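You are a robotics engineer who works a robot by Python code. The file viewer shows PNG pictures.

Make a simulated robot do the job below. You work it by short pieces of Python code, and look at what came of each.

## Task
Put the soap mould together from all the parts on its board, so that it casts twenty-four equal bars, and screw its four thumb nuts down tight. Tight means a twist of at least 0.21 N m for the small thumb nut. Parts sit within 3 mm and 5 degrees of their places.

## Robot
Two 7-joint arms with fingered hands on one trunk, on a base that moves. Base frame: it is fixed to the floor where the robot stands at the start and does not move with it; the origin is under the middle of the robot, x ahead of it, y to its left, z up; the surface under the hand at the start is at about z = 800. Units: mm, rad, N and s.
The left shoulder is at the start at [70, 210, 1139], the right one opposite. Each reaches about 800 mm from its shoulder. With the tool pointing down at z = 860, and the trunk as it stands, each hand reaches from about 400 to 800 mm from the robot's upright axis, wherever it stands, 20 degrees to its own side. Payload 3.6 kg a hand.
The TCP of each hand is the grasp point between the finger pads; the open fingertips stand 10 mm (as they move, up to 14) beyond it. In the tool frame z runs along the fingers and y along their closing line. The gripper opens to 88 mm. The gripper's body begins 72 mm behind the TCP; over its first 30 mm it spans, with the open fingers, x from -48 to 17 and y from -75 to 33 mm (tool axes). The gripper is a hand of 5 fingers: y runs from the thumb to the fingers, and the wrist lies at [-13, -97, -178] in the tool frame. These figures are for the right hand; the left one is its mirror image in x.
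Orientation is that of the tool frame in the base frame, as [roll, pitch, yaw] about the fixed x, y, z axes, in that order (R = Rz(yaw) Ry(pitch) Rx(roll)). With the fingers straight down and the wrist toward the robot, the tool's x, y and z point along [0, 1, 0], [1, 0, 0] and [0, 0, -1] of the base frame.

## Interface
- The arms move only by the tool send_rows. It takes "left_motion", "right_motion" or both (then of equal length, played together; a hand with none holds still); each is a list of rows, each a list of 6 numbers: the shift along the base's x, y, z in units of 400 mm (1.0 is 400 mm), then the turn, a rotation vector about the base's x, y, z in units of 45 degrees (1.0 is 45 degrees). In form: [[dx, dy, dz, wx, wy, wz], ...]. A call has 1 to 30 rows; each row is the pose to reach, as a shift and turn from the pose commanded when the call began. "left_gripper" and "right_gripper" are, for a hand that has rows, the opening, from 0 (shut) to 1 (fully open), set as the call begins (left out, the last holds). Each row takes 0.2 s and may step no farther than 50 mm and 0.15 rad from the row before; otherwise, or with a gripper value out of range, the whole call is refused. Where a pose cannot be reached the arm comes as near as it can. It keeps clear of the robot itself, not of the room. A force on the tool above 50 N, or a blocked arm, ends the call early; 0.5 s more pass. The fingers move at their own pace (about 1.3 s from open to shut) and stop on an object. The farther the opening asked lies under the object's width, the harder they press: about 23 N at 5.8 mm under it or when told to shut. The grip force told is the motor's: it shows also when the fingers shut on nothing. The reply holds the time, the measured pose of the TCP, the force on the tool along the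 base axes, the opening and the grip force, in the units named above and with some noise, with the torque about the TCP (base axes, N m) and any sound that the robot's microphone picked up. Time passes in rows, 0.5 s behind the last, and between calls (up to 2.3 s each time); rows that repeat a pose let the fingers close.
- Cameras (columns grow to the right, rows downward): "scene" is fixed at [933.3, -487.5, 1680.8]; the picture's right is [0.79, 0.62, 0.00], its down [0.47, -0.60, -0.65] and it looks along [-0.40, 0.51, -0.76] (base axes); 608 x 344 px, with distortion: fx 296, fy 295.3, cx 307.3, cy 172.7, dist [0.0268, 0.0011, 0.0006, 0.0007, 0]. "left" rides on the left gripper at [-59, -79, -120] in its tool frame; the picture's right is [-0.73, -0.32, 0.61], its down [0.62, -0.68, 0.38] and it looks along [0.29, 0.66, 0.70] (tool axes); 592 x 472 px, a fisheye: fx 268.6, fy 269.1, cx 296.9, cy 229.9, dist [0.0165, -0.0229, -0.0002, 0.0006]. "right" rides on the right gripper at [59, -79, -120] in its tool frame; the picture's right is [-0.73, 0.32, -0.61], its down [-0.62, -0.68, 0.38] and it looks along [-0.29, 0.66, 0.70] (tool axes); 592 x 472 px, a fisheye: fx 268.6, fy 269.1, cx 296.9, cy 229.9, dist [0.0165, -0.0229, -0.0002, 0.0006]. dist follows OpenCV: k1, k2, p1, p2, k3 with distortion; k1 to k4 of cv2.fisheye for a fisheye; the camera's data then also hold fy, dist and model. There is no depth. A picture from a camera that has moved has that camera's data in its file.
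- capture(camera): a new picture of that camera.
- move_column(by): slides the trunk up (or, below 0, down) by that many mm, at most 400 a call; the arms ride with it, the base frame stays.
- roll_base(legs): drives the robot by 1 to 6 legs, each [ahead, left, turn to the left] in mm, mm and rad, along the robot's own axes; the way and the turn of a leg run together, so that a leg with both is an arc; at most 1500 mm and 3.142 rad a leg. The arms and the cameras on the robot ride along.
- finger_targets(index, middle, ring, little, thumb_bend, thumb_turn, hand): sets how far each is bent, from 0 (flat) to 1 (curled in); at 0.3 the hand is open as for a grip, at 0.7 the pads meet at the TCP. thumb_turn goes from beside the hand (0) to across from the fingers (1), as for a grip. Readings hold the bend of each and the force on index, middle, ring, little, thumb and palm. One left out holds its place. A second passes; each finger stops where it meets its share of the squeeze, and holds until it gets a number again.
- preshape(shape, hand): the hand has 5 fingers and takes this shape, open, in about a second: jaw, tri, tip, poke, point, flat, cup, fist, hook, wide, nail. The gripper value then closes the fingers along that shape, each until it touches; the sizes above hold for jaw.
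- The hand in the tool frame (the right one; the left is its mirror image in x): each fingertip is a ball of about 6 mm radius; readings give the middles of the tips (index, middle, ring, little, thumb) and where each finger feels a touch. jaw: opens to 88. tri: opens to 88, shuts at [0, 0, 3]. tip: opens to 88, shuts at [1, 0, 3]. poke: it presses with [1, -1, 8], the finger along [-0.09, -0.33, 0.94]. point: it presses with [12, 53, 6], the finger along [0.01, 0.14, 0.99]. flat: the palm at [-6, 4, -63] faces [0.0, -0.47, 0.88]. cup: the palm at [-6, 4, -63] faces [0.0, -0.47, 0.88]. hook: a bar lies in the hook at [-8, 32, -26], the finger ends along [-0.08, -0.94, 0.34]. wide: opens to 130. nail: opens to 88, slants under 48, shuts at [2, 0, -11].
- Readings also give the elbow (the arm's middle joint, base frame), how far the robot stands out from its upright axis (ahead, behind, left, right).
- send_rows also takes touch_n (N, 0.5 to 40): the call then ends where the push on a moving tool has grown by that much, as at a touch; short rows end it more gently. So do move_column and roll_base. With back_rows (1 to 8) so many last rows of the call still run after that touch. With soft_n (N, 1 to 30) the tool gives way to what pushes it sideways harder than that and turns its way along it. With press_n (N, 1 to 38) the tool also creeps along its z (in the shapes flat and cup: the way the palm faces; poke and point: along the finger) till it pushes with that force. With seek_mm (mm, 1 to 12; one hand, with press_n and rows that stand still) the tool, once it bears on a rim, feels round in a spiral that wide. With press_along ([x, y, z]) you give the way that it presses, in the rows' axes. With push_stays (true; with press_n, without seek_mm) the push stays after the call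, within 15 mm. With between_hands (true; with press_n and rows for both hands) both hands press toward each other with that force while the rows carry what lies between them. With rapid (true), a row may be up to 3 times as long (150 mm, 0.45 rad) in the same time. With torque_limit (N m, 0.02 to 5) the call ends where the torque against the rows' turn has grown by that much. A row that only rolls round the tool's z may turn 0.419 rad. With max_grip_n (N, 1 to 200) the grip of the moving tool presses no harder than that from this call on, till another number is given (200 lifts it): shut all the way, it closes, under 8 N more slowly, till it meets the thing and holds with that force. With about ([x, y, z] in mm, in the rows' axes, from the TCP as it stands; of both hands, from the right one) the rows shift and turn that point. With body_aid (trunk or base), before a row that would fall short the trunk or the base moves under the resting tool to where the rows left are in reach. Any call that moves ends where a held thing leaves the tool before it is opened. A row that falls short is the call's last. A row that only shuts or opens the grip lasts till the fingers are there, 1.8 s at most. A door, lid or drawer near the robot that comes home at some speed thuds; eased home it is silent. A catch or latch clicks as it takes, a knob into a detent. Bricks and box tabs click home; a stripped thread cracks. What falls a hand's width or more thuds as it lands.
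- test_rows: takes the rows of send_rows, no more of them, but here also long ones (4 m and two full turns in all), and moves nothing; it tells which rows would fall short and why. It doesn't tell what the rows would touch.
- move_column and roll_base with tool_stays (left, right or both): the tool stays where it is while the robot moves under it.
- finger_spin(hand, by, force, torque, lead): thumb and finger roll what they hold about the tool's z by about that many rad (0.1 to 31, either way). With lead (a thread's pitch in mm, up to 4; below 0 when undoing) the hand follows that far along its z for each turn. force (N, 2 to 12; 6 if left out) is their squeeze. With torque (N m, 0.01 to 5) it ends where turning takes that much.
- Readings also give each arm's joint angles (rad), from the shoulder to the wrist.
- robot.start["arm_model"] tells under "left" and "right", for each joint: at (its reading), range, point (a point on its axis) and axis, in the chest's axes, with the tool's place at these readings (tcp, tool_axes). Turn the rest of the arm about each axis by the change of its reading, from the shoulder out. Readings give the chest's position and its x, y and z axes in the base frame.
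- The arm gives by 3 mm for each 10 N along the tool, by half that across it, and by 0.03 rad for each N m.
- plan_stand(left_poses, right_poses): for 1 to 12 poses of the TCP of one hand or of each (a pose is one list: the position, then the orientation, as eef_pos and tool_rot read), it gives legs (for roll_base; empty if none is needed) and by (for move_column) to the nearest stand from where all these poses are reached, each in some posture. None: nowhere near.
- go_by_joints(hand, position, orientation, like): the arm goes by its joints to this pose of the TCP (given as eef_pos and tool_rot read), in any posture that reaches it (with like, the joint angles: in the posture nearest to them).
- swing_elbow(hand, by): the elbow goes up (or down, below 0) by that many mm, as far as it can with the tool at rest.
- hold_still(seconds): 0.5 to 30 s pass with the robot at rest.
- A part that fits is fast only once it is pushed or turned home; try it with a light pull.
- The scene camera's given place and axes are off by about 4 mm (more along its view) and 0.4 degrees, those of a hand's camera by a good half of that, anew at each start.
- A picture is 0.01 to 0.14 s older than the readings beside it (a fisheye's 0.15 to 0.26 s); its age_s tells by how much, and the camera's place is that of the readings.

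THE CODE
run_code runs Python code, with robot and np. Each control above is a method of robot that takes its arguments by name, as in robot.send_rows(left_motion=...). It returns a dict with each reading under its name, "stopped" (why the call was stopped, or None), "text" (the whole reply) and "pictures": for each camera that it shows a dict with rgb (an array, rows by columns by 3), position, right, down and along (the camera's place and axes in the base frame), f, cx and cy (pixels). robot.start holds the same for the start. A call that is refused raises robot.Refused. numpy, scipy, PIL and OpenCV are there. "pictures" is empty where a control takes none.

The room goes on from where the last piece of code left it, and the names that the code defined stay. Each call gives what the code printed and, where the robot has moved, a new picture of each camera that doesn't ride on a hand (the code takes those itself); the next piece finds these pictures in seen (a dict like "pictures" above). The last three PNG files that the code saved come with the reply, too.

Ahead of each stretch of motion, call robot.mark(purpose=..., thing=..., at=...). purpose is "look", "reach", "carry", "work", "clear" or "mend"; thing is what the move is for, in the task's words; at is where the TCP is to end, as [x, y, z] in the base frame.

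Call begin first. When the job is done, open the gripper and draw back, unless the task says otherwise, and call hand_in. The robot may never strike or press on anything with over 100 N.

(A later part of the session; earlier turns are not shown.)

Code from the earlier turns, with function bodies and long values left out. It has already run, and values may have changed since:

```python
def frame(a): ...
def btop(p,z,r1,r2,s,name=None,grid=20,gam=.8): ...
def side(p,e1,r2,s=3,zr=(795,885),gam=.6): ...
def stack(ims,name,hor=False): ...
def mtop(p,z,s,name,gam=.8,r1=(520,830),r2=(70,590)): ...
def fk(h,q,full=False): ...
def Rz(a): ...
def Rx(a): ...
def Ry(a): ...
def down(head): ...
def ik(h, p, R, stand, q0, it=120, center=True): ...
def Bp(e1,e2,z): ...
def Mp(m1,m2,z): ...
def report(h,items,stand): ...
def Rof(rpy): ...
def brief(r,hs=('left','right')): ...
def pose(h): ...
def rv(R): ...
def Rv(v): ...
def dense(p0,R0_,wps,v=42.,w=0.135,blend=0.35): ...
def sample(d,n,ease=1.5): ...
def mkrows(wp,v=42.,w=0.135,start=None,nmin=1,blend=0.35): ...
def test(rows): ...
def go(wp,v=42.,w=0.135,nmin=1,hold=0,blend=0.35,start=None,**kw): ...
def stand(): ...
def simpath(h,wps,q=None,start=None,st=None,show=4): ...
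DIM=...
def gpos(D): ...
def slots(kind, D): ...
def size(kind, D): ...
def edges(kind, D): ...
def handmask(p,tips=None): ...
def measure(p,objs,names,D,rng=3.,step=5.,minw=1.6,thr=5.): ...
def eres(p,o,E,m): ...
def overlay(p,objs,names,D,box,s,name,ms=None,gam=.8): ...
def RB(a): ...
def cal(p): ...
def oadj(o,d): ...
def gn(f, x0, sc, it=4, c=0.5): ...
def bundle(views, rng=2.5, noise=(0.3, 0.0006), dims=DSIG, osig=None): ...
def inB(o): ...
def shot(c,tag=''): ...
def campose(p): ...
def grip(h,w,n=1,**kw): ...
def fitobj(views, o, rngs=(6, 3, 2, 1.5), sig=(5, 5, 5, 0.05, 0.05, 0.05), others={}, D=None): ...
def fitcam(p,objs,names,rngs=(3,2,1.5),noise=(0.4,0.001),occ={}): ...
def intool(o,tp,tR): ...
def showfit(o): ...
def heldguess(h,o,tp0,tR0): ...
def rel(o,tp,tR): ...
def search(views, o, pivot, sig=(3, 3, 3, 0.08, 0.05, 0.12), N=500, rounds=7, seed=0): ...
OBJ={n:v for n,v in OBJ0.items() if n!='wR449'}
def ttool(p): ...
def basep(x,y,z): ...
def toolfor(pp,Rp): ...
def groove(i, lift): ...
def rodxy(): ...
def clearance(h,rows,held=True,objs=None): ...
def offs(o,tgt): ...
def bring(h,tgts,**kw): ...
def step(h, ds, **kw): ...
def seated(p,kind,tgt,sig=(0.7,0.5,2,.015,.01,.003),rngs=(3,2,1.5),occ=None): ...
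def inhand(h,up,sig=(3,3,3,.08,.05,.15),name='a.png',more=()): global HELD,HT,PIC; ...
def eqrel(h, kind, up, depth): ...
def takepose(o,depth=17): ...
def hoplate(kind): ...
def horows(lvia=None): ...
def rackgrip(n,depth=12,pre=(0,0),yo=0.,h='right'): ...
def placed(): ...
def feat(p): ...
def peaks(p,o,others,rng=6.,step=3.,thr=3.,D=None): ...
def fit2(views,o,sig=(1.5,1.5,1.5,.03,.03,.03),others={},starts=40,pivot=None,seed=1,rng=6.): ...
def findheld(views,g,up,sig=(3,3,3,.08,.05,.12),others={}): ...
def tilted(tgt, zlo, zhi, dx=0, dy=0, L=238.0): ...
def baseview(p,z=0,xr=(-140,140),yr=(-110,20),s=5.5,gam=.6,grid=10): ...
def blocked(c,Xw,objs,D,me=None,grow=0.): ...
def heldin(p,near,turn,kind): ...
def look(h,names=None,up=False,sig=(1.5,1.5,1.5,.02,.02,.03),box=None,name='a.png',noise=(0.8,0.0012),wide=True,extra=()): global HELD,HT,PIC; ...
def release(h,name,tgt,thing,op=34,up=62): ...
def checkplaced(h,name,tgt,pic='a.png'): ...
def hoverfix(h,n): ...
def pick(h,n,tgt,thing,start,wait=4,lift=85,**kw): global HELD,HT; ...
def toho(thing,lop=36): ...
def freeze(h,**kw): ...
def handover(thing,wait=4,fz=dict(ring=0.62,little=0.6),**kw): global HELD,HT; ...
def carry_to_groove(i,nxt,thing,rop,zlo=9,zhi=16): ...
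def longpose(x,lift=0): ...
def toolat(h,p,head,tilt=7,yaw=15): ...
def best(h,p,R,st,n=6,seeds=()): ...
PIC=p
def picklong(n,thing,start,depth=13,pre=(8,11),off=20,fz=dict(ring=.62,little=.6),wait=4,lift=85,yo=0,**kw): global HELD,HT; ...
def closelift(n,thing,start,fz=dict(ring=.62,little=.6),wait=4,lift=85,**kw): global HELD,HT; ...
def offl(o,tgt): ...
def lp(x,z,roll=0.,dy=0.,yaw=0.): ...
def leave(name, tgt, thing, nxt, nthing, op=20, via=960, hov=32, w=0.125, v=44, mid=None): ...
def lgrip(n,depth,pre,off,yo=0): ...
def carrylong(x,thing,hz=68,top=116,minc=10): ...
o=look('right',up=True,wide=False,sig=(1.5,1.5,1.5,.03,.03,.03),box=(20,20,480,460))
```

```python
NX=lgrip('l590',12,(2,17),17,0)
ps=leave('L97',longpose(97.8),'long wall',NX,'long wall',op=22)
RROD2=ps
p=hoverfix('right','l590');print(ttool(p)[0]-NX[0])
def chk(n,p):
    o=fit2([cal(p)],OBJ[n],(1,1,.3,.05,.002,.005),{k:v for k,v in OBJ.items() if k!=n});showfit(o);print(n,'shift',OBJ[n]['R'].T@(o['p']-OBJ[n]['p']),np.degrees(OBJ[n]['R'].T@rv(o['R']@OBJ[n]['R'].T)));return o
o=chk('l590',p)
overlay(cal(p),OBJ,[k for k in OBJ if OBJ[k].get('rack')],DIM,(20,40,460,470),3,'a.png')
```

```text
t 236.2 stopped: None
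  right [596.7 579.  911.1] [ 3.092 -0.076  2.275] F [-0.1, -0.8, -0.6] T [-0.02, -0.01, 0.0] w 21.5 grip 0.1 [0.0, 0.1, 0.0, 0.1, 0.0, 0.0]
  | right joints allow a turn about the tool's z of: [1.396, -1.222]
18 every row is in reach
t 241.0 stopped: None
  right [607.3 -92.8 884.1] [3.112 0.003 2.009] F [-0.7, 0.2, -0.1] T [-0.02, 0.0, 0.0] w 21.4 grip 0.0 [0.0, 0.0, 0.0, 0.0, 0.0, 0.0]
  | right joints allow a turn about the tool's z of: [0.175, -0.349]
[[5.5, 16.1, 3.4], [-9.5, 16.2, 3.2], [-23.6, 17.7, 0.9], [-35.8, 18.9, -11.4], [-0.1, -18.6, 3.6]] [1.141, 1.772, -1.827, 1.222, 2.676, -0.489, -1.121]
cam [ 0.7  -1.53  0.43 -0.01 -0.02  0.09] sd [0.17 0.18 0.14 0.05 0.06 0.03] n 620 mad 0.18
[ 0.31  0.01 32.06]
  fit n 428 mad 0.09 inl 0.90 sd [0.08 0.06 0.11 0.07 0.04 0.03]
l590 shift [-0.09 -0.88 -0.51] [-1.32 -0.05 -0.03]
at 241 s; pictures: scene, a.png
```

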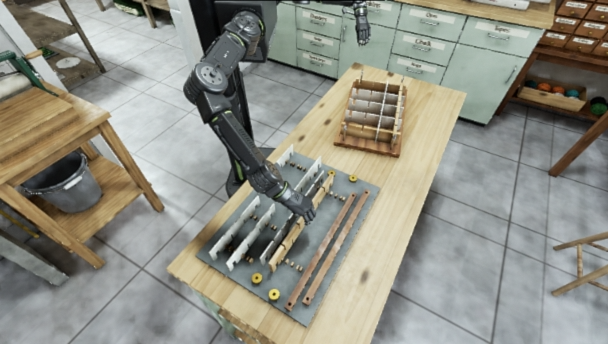

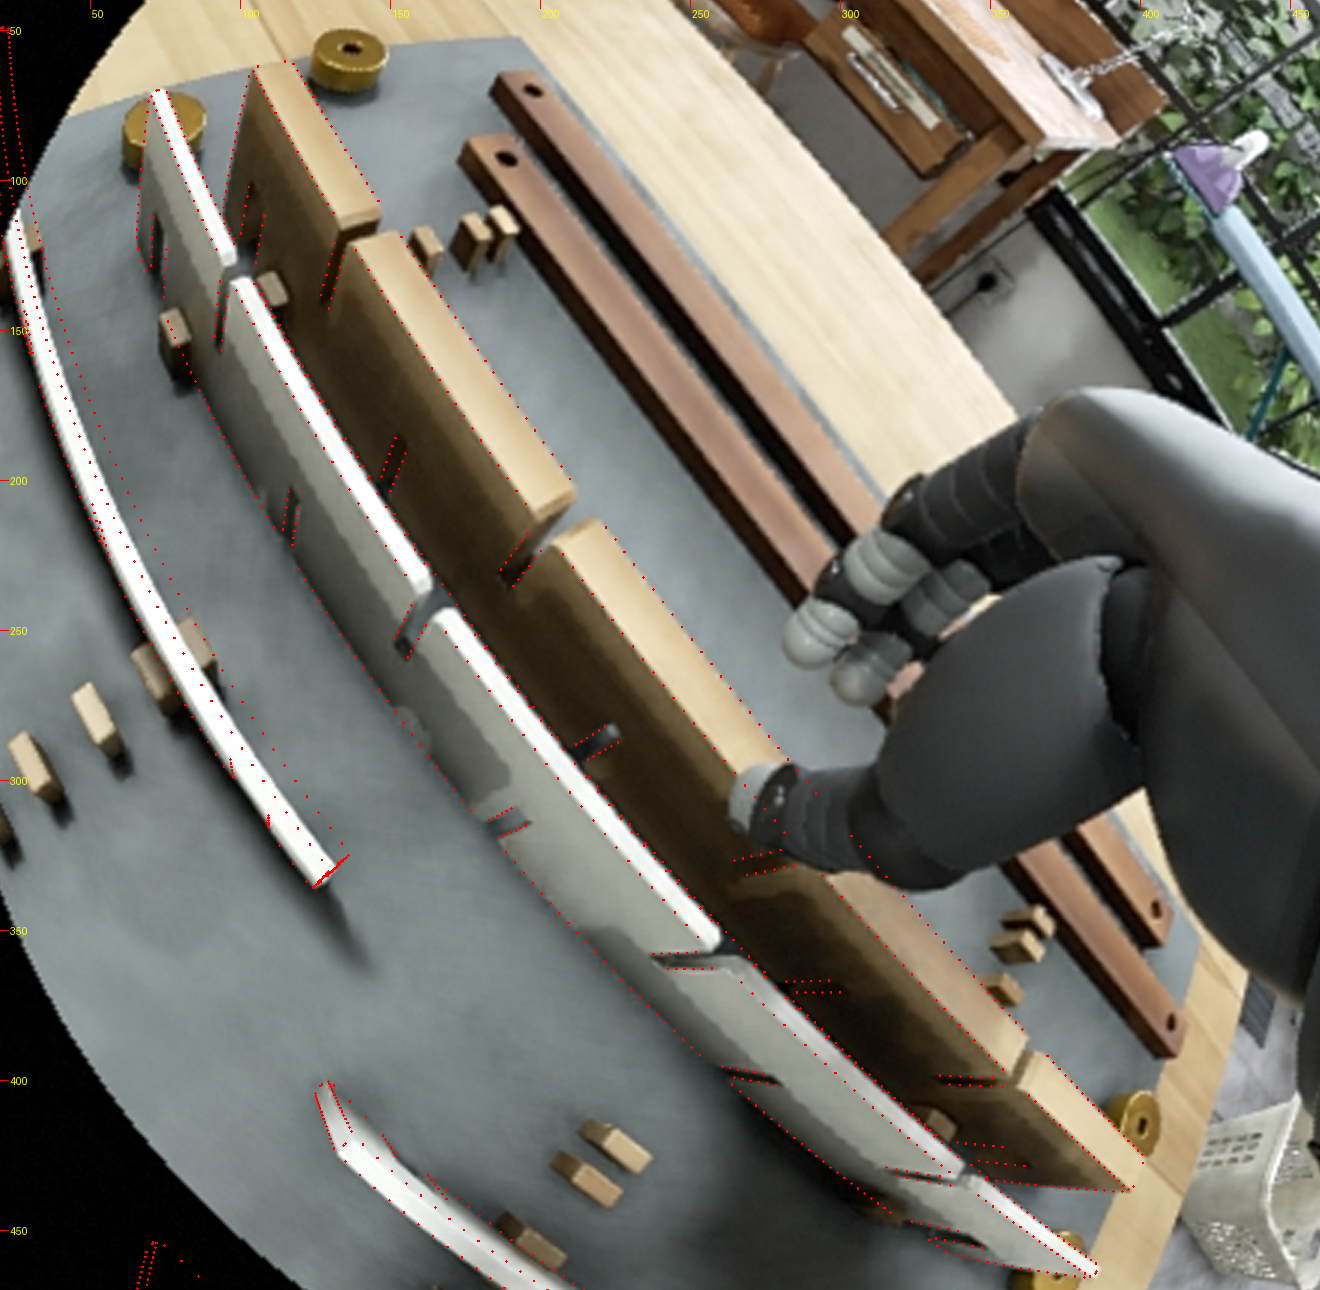

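```python
RBAR4=p
if picklong('l590','long wall',ttool(p),depth=12,pre=(2,17),off=17.5,yo=1.0,fz=dict(little=.58),max_grip_n=200):
    o=inhand('right',True,sig=(2,2,2,.06,.08,.08))
```

```text
t 242.9 stopped: None
  right [609.8 -93.3 852. ] [3.103 0.008 2.01 ] F [0.4, -0.3, -0.3] T [0.0, -0.01, 0.01] w 21.4 grip 0.2 [0.0, 0.1, 0.0, 0.1, 0.1, 0.0]
  | right joints allow a turn about the tool's z of: [0.175, -0.175]
t 244.6 stopped: None
  right [609.9 -93.7 851.9] [3.104 0.01  2.007] F [0.4, -0.2, -0.4] T [-0.03, 0.02, 0.02] w 4.8 grip 23.1 [11.8, 7.7, 1.9, 0.0, 21.4, 0.0]
  | right joints allow a turn about the tool's z of: [0.175, -0.175]
  tips [[4.9, 8.0, 3.0], [-7.3, 4.7, 3.6], [-22.7, 1.3, 0.3], [-35.3, 2.7, -10.7], [1.4, -12.6, 1.9]]
t 245.5 stopped: None
  right [609.8 -93.6 851.9] [3.104 0.01  2.007] F [-1.2, -1.0, 0.0] T [0.0, -0.04, -0.01] w 5.7 grip 21.6 [11.9, 7.6, 1.9, 0.1, 21.4, 0.0]
  tips [[4.9, 8.0, 3.0], [-7.4, 5.2, 3.4], [-22.7, 1.3, 0.3], [-36.0, 20.2, -10.3], [1.4, -12.6, 1.9]] [0.68, 0.7, 0.72, 0.59, 0.64, 1.0]
t 247.2 stopped: None
  right [610.1 -91.6 936.2] [3.104 0.01  2.007] F [0.6, 0.1, -2.0] T [-0.05, 0.02, 0.0] w 5.6 grip 21.7 [11.7, 7.6, 2.3, 0.0, 21.6, 0.0]
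  | right joints allow a turn about the tool's z of: [0.175, -0.873]
[[4.9, 8.0, 3.0], [-7.4, 5.2, 3.4], [-23.6, 0.9, -0.8], [-35.9, 22.4, -10.8], [1.4, -12.6, 1.9]]
  fit n 410 mad 0.14 inl 0.95 sd [0.06 0.06 0.07 0.07 0.03 0.02]
  scores [np.float64(0.84), np.float64(0.83)]
  in tool: near edge [ 17.46   5.09 -11.05] turn deg [ 4.98 -2.27 16.75]
at 247 s; pictures: scene, a.png
```

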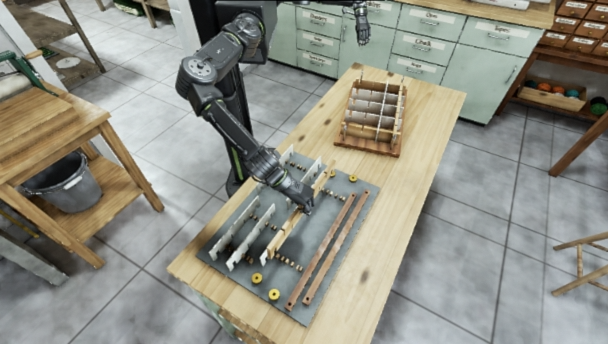

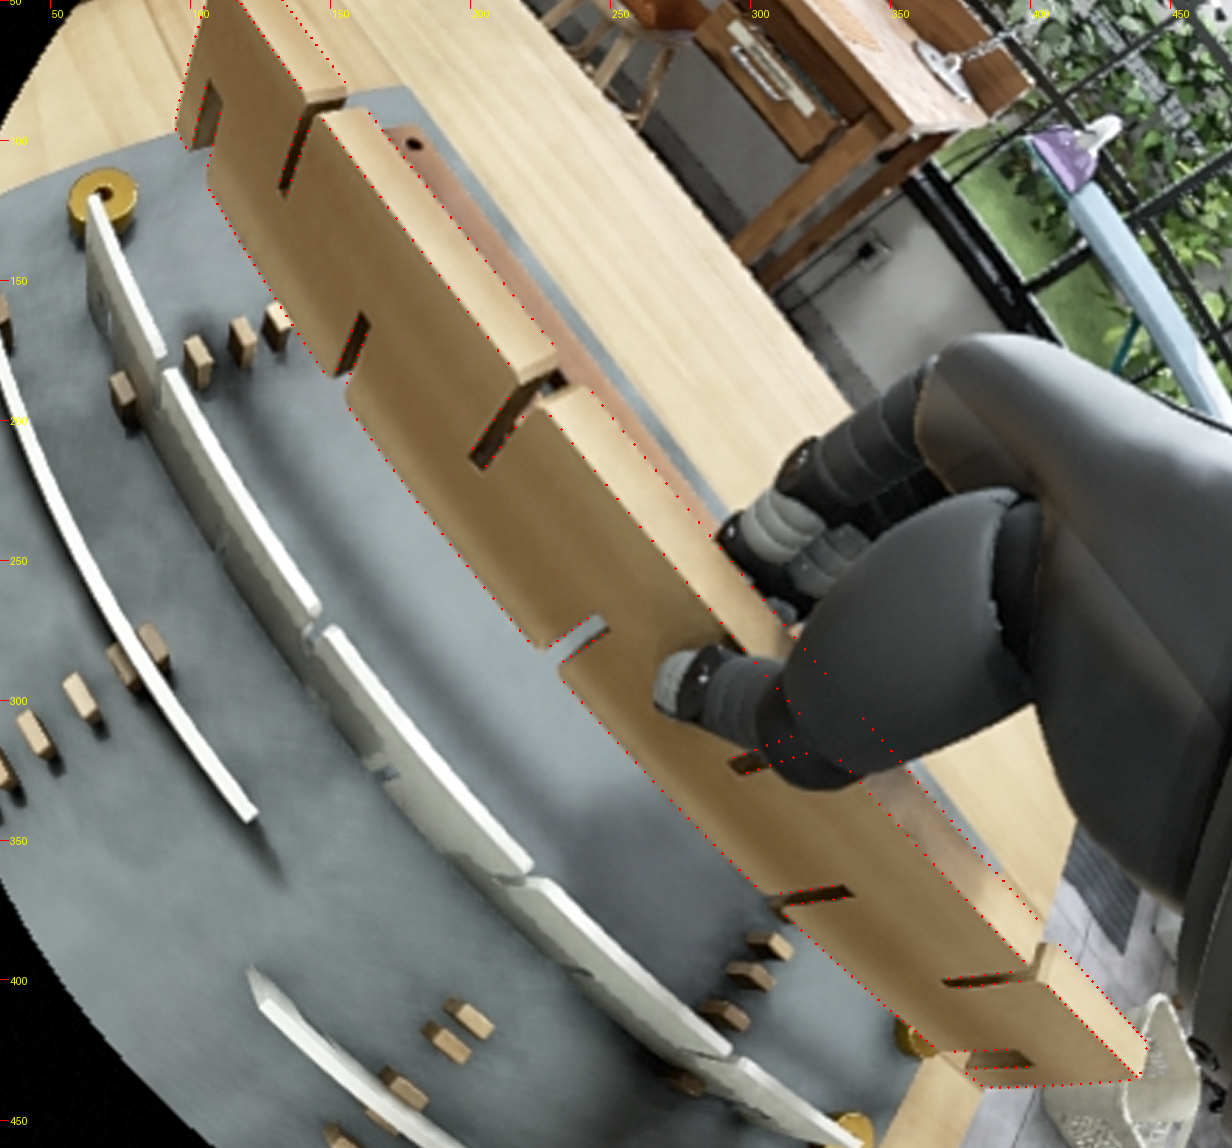

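```python
if carrylong(-96.8,'long wall',hz=76,top=122,minc=8):
    o=look('right',up=True,sig=(2,2,2,.05,.05,.08),box=(20,20,480,460));offl(o,longpose(-96.8))
```

```text
20 every row is in reach
clearance [29, 33, 40, 49, 59, 31, 22, 26, 28, 30, 31, 33, 33, 32, 32, 31, 30, 26, 9, 9]
t 252.6 stopped: None
  right [420.4 505.  942.8] [ 3.051 -0.033  2.258] F [-0.2, -0.6, -1.2] T [-0.02, -0.02, 0.02] w 5.1 grip 21.8 [11.8, 7.3, 2.3, 0.0, 21.6, 0.0]
  | right joints allow a turn about the tool's z of: [1.92, -3.665]
[[4.8, 7.0, 3.0], [-7.4, 5.2, 3.4], [-23.6, 0.9, -0.8], [-35.9, 22.4, -10.8], [1.4, -12.6, 1.9]] [1.36, 0.778, -1.641, 2.196, 0.585, -1.314, 1.468]
  fit n 409 mad 0.15 inl 0.93 sd [0.07 0.06 0.08 0.08 0.03 0.02]
  scores [np.float64(0.79), np.float64(0.79)]
cam [-0.14 -0.05 -0.51  0.08 -0.06  0.02] sd [0.25 0.23 0.11 0.04 0.05 0.03] n 609 mad 0.23
  fit n 410 mad 0.15 inl 0.92 sd [0.07 0.06 0.08 0.08 0.03 0.02]
  in tool: near edge [ 17.85   4.86 -10.23] turn deg [ 4.81 -3.8  16.35]
    left  bottom [-2.42 -3.4  70.6 ]
    mid   bottom [-0.9  -3.37 73.7 ]
    right bottom [ 0.61 -3.33 76.8 ]
    mid   top    [-1.37 -2.37 73.69]
    turn (mould axes, deg) [-1.03 -0.48  0.51]
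at 253 s; pictures: scene, a.png
```

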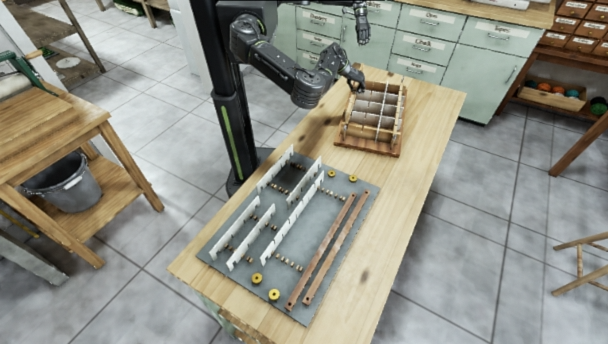

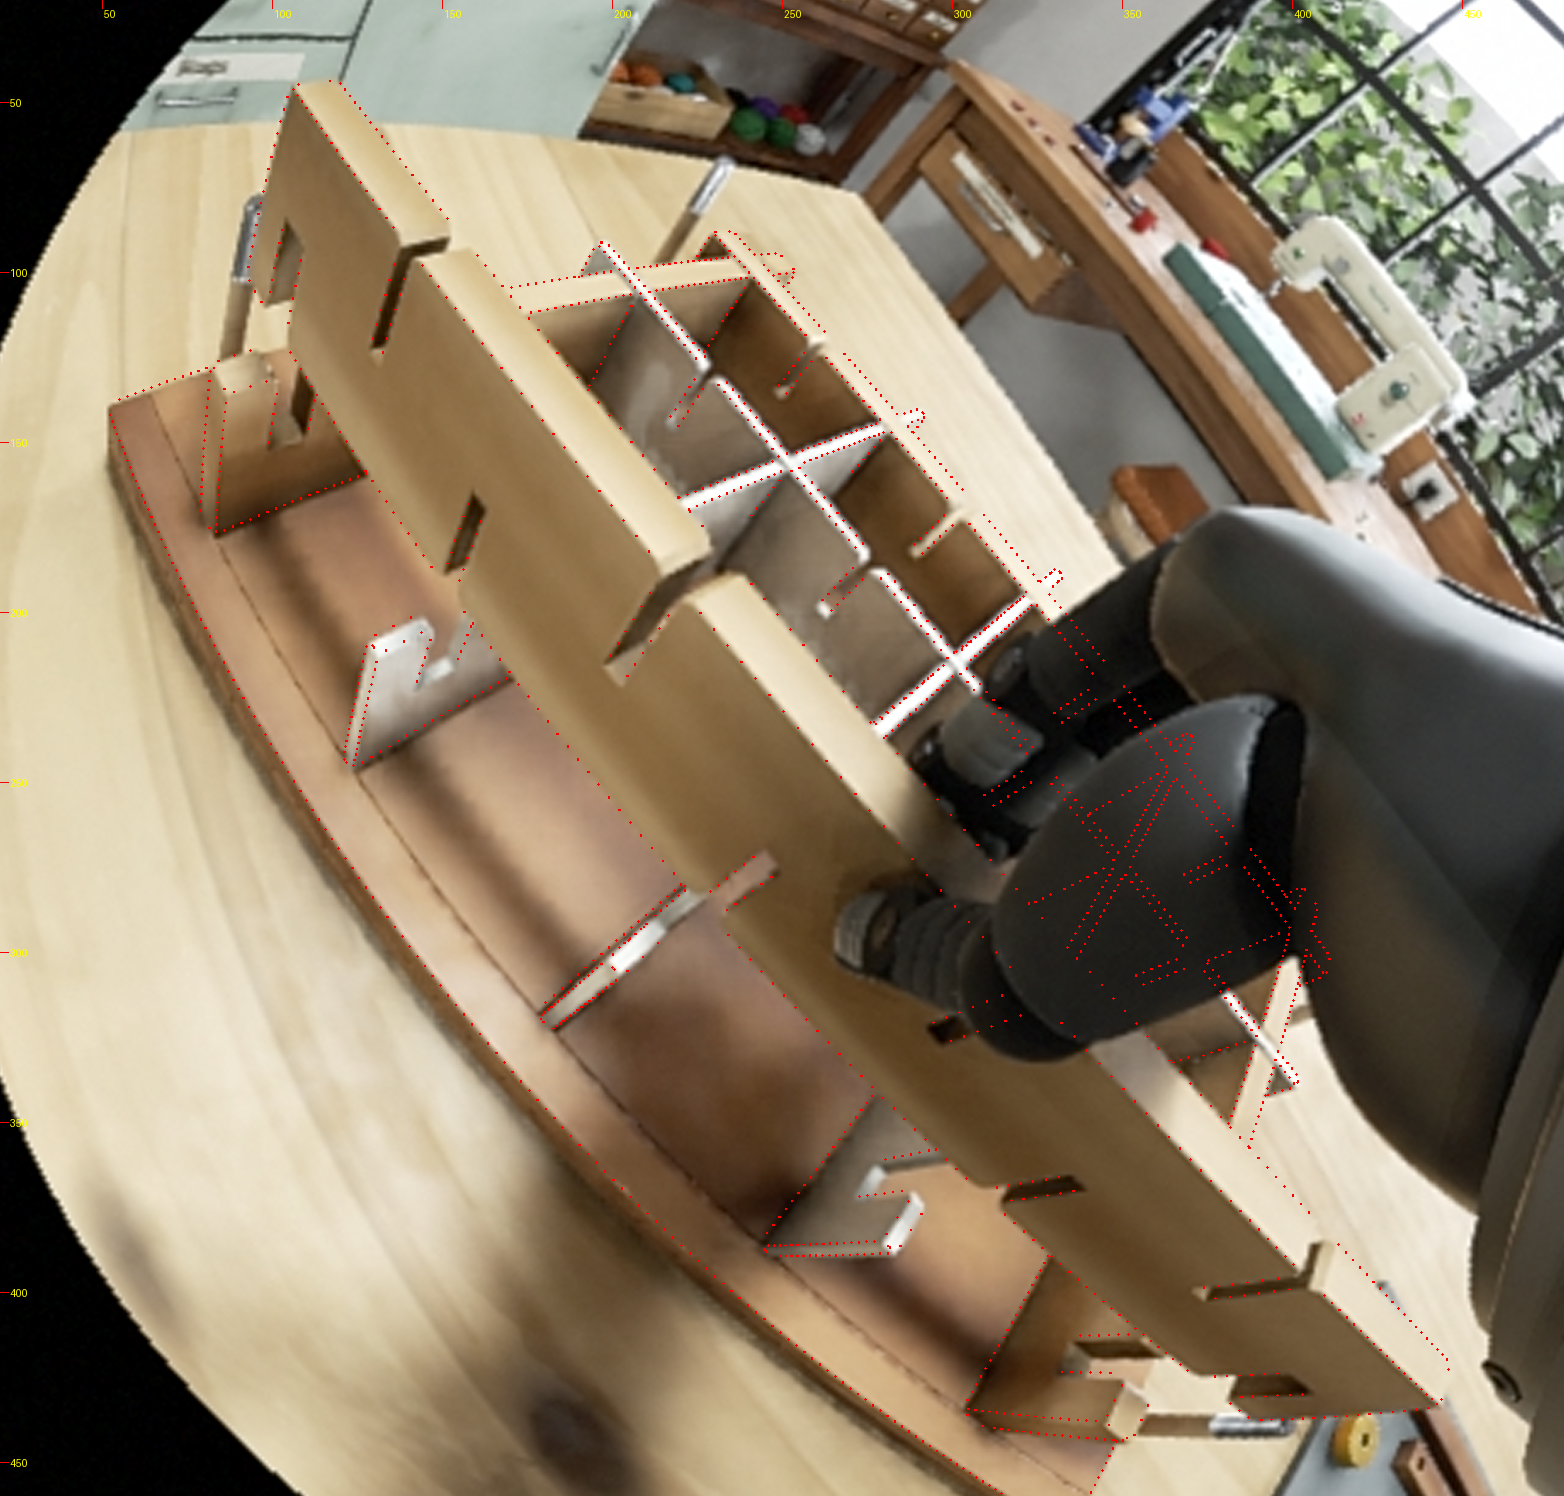

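```python
RROD3=PIC
robot.mark(purpose='carry',thing='long wall',at=list(toolfor(*longpose(-96.8))[0]))
r=bring('right',[lp(-96.8,63,.2),lp(-96.8,44,.3)],v=4,w=.018,hold=2,touch_n=4)
o=look('right',up=True,wide=False,sig=(1.5,1.5,1.5,.03,.03,.03),box=(20,20,480,460));offl(o,longpose(-96.8))
```

```text
t 255.2 stopped: None
  right [419.8 509.2 914.3] [ 3.053 -0.051  2.246] F [0.1, -0.4, -2.1] T [-0.05, 0.02, -0.02] w 5.1 grip 21.9 [11.8, 7.4, 2.4, 0.0, 21.7, 0.0]
  | right joints allow a turn about the tool's z of: [1.92, -0.873]
cam [-0.47  0.77  0.39  0.04 -0.02  0.06] sd [0.22 0.2  0.11 0.04 0.05 0.03] n 586 mad 0.25
  fit n 393 mad 0.14 inl 0.93 sd [0.07 0.06 0.08 0.08 0.03 0.03]
  in tool: near edge [ 17.87   4.86 -10.15] turn deg [ 4.88 -4.01 16.35]
    left  bottom [-0.55  1.25 43.94]
    mid   bottom [-0.35  1.25 44.82]
    right bottom [-0.16  1.25 45.71]
    mid   top    [-0.24  1.53 44.82]
    turn (mould axes, deg) [-0.3   0.12  0.06]
at 255 s; pictures: scene, a.png
```

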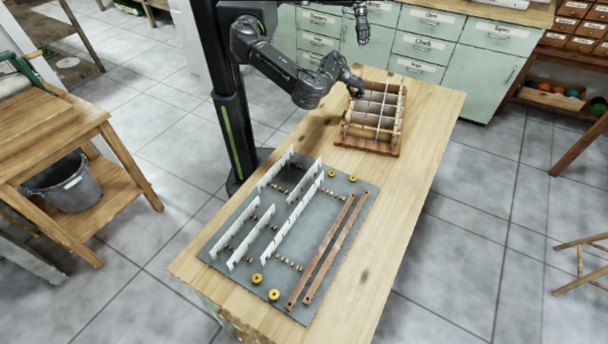

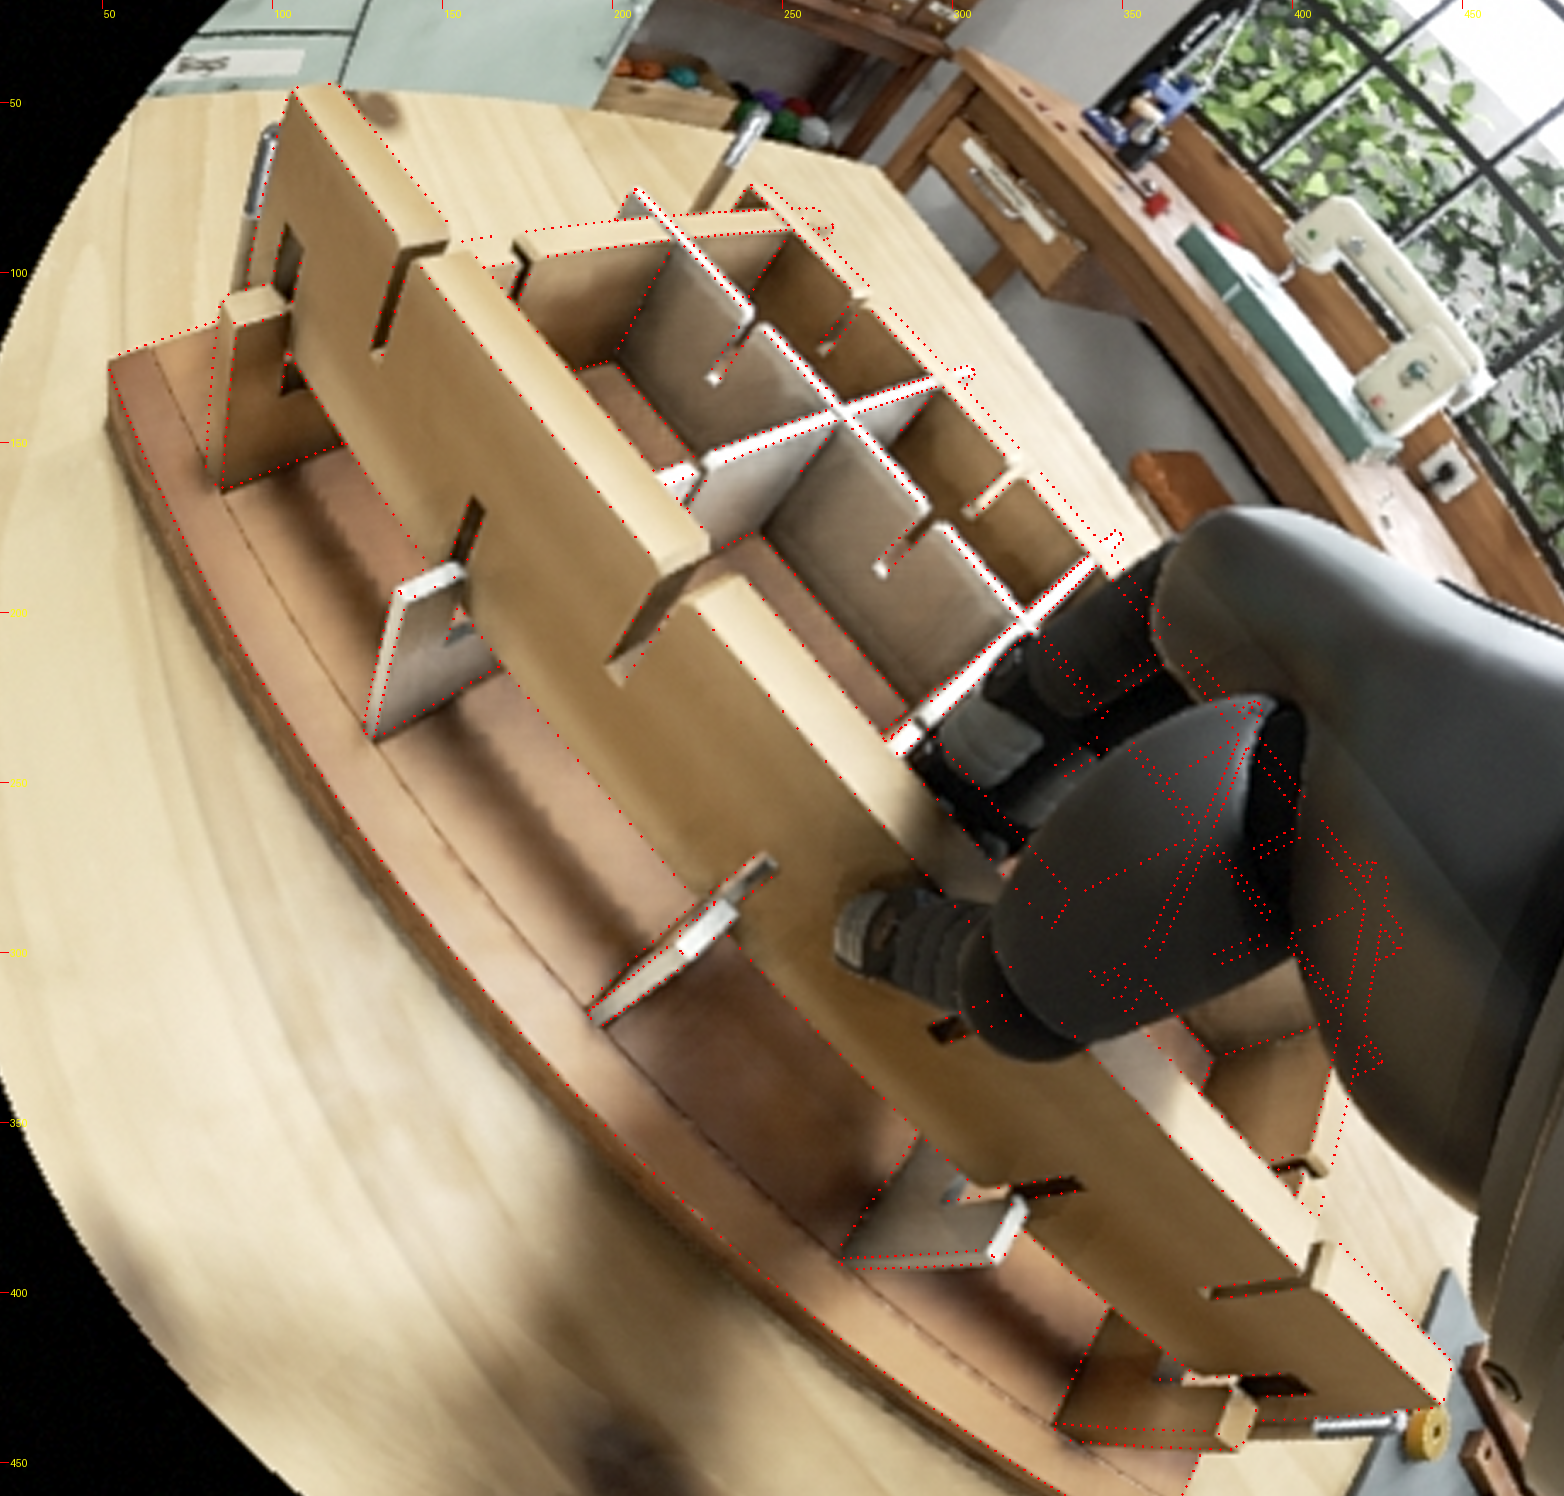

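```python
r=bring('right',[lp(-96.7,34,.1,dy=0),lp(-96.7,-1.5,dy=0)],v=3.5,w=.015,hold=1,touch_n=5)
o=look('right',up=True,wide=False,sig=(1.5,1.5,1.5,.03,.03,.03),box=(20,20,480,460));offl(o,longpose(-96.8))
```

```text
t 259.0 stopped: stopped in row 16 (right hand): the force on the tool changed by as much as was asked; the commanded pose now lies on the row's line, as far along as the tool got
  right [419.6 508.1 868.8] [ 3.044 -0.059  2.24 ] F [1.2, -1.3, -0.3] T [0.0, 0.01, 0.0] w 5.0 grip 22.7 [12.1, 7.9, 2.7, 0.0, 22.5, 0.0]
  | right joints allow a turn about the tool's z of: [1.745, -1.047]
  | stopped in row 16 (right hand): the force on the tool changed by as much as was asked; the commanded pose now lies on the row's line, as far along as the tool got
cam [-0.9   1.06  1.16  0.06  0.01  0.07] sd [0.16 0.14 0.08 0.03 0.04 0.02] n 685 mad 0.30
  fit n 322 mad 0.15 inl 0.86 sd [0.09 0.08 0.1  0.09 0.05 0.04]
  in tool: near edge [ 17.96   4.7  -10.17] turn deg [ 4.79 -4.25 15.95]
    left  bottom [ 0.63 -0.39  0.21]
    mid   bottom [ 0.49 -0.39  0.32]
    right bottom [ 0.35 -0.39  0.44]
    mid   top    [ 0.28 -0.35  0.32]
    turn (mould axes, deg) [-0.04 -0.21 -0.05]
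at 259 s; pictures: scene, a.png
```

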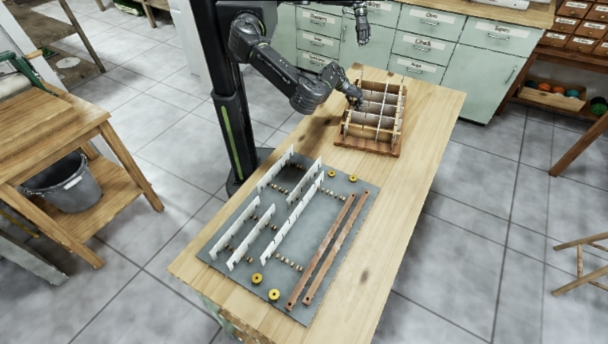

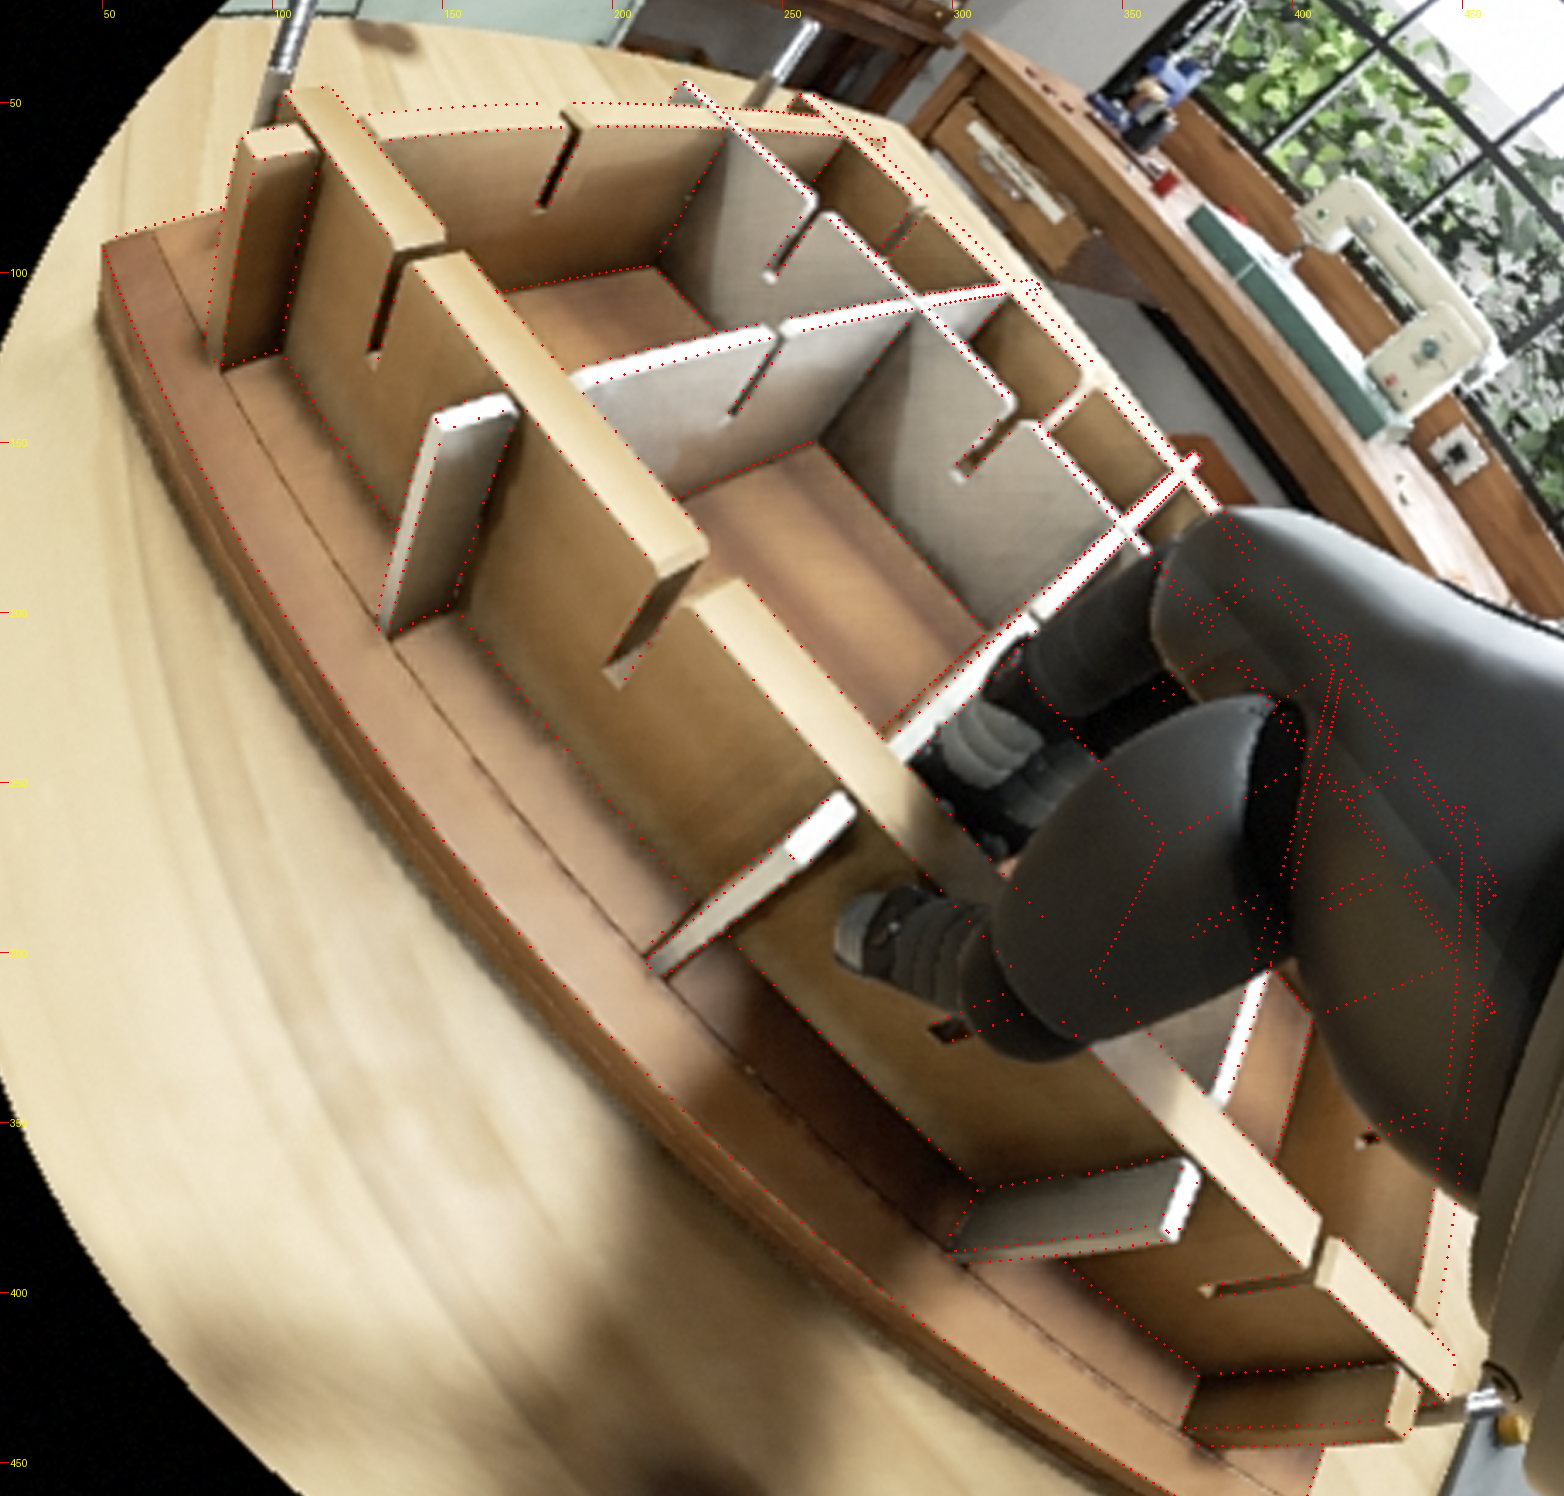

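```python
NX=lgrip('l556',13,(10,12),17,0)
ps=leave('Lm97',longpose(-96.8),'long wall',NX,'long divider',op=22)
RROD4=ps
p=hoverfix('right','l556');print(ttool(p)[0]-NX[0])
o=chk('l556',p)
overlay(cal(p),OBJ,[k for k in OBJ if OBJ[k].get('rack')],DIM,(20,40,460,470),3,'a.png')
```

```text
t 261.4 stopped: None
  right [419.8 508.  912.9] [ 3.044 -0.059  2.24 ] F [-0.2, 0.0, -0.7] T [-0.02, -0.01, 0.03] w 21.5 grip 0.0 [0.1, 0.0, 0.0, 0.0, 0.0, 0.0]
  | right joints allow a turn about the tool's z of: [1.92, -0.873]
17 every row is in reach
t 266.4 stopped: None
  right [575.7 -96.7 883.3] [2.965 0.019 1.922] F [0.8, 0.3, 0.1] T [0.01, -0.01, -0.01] w 21.4 grip 0.0 [0.1, 0.0, 0.1, 0.1, 0.0, 0.0]
  | right joints allow a turn about the tool's z of: [0.175, -1.222]
[[5.0, 16.8, 4.1], [-8.7, 16.6, 2.6], [-23.6, 18.5, -0.7], [-35.3, 19.6, -10.7], [0.4, -18.5, 1.9]] [0.201, 1.902, -1.388, 1.449, 1.096, 0.473, 0.808]
cam [ 0.37  0.49 -0.7  -0.   -0.05 -0.03] sd [0.17 0.19 0.13 0.05 0.05 0.03] n 451 mad 0.13
[ 0.58 -0.13 31.98]
  fit n 449 mad 0.12 inl 0.90 sd [0.05 0.06 0.09 0.08 0.03 0.02]
l556 shift [-0.07  0.01 -0.05] [-0.02 -0.01  0.01]
at 266 s; pictures: scene, a.png
```

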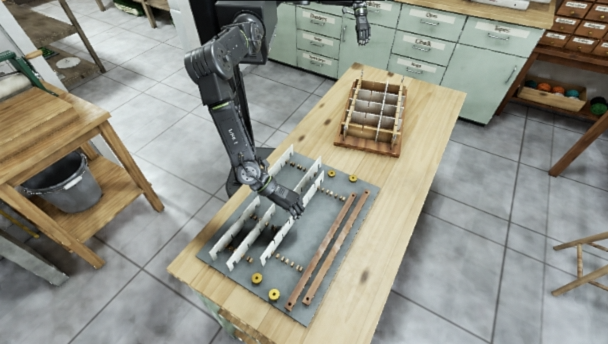

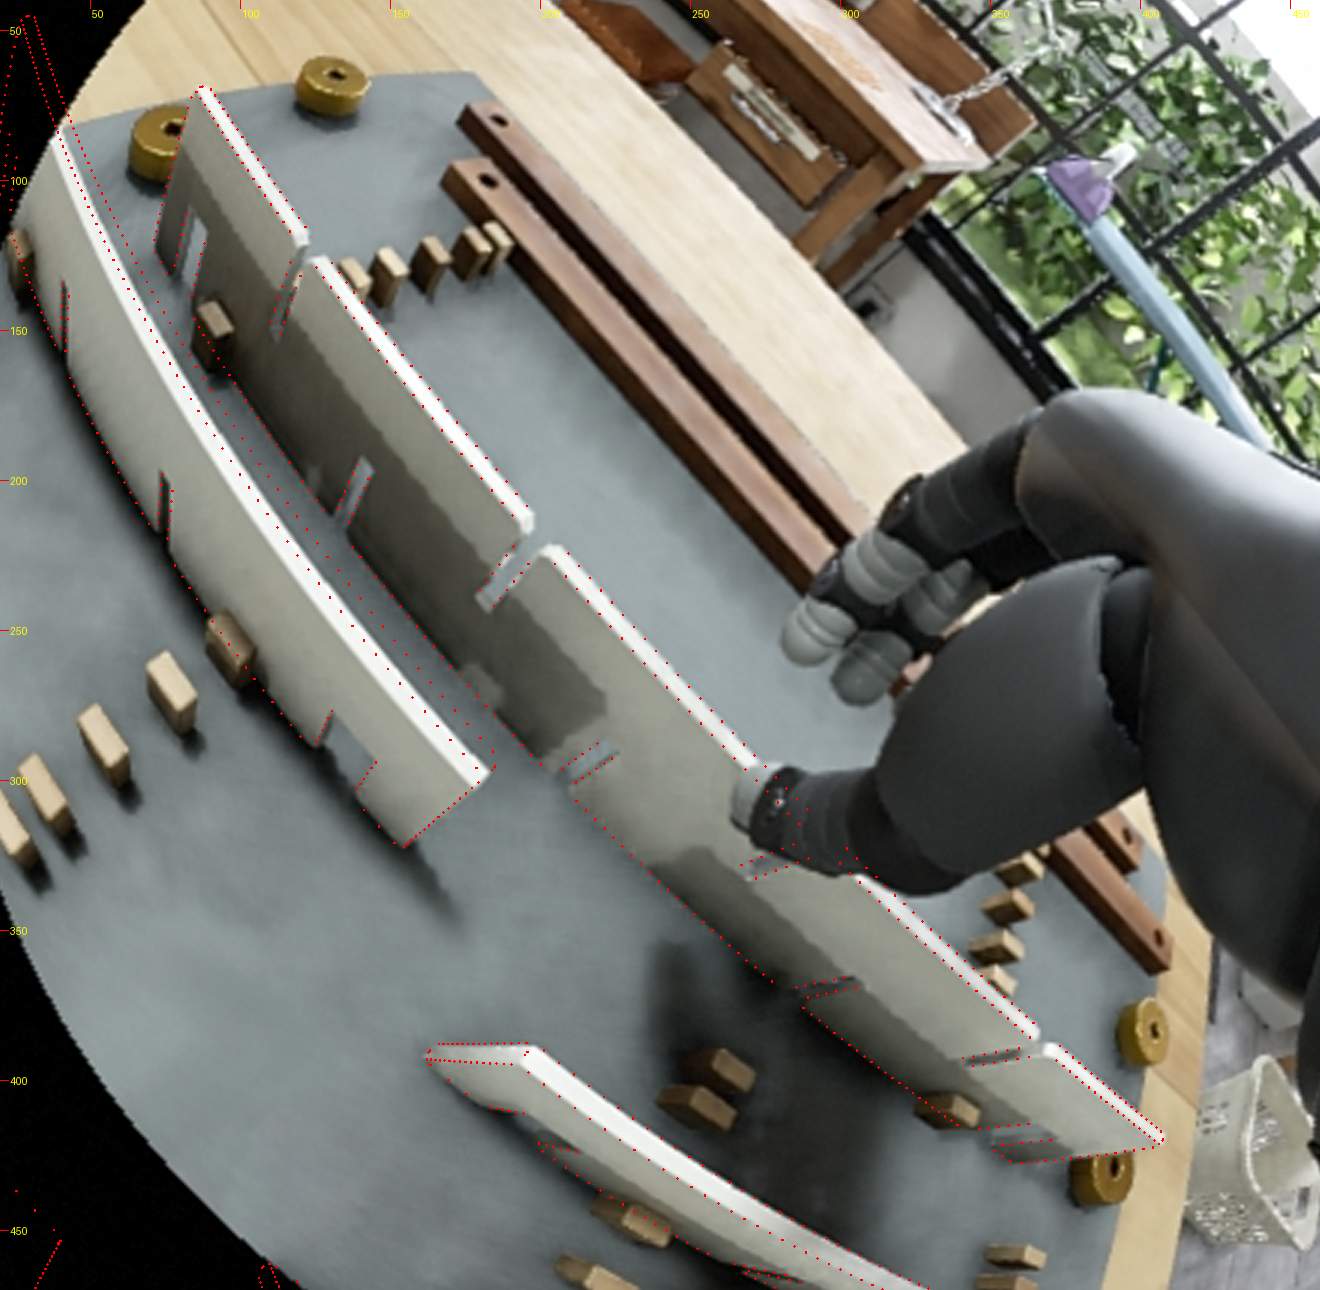

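```python
RBAR5=p
if picklong('l556','long divider',ttool(p),depth=14,pre=(10,12),off=17,yo=0.3):
    o=inhand('right',True,sig=(2,2,2,.06,.08,.08))
```

```text
t 268.4 stopped: None
  right [574.4 -96.1 848.5] [2.974 0.02  1.922] F [0.1, 0.2, 0.9] T [0.01, -0.02, -0.02] w 21.4 grip 0.2 [0.1, 0.0, 0.0, 0.0, 0.0, 0.0]
  | right joints allow a turn about the tool's z of: [0.175, -1.222]
t 270.1 stopped: None
  right [574.3 -96.  848.3] [2.974 0.018 1.924] F [-0.5, -0.8, 0.3] T [0.03, 0.0, 0.03] w 0.1 grip 22.8 [12.8, 4.3, 2.9, 0.0, 20.1, 0.0]
  | right joints allow a turn about the tool's z of: [0.175, -1.222]
  tips [[3.4, 3.6, 4.3], [-8.6, 2.8, 2.2], [-23.0, 0.5, -0.8], [-36.4, 1.0, -9.5], [0.6, -6.9, 1.2]]
t 271.0 stopped: None
  right [574.3 -96.2 848.2] [2.973 0.02  1.921] F [-0.2, -0.8, -0.4] T [0.02, 0.01, -0.05] w 0.1 grip 19.8 [14.8, 4.8, 0.0, 0.0, 20.0, 0.1]
  tips [[5.4, 5.1, 4.2], [-8.6, 2.8, 2.2], [-25.0, 11.0, 2.0], [-36.8, 17.2, -9.2], [0.7, -5.5, 0.7]] [0.69, 0.71, 0.63, 0.62, 0.68, 1.0]
t 272.7 stopped: None
  right [576.4 -95.2 934.2] [2.975 0.021 1.921] F [0.4, -0.1, -0.5] T [0.0, 0.0, -0.01] w 0.1 grip 19.3 [12.4, 6.9, 0.1, 0.0, 19.2, 0.0]
  | right joints allow a turn about the tool's z of: [0.175, -1.222]
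[[5.1, 3.9, 4.3], [-7.3, 4.6, 4.2], [-25.0, 11.0, 2.0], [-37.2, 19.3, -9.6], [-0.7, -5.9, 1.4]]
  fit n 324 mad 0.16 inl 0.90 sd [0.07 0.08 0.08 0.1  0.04 0.03]
  scores [np.float64(0.69), np.float64(0.22)]
  in tool: near edge [ 15.63   3.06 -14.92] turn deg [12.44  0.25 -2.41]
at 273 s; pictures: scene, a.png
```

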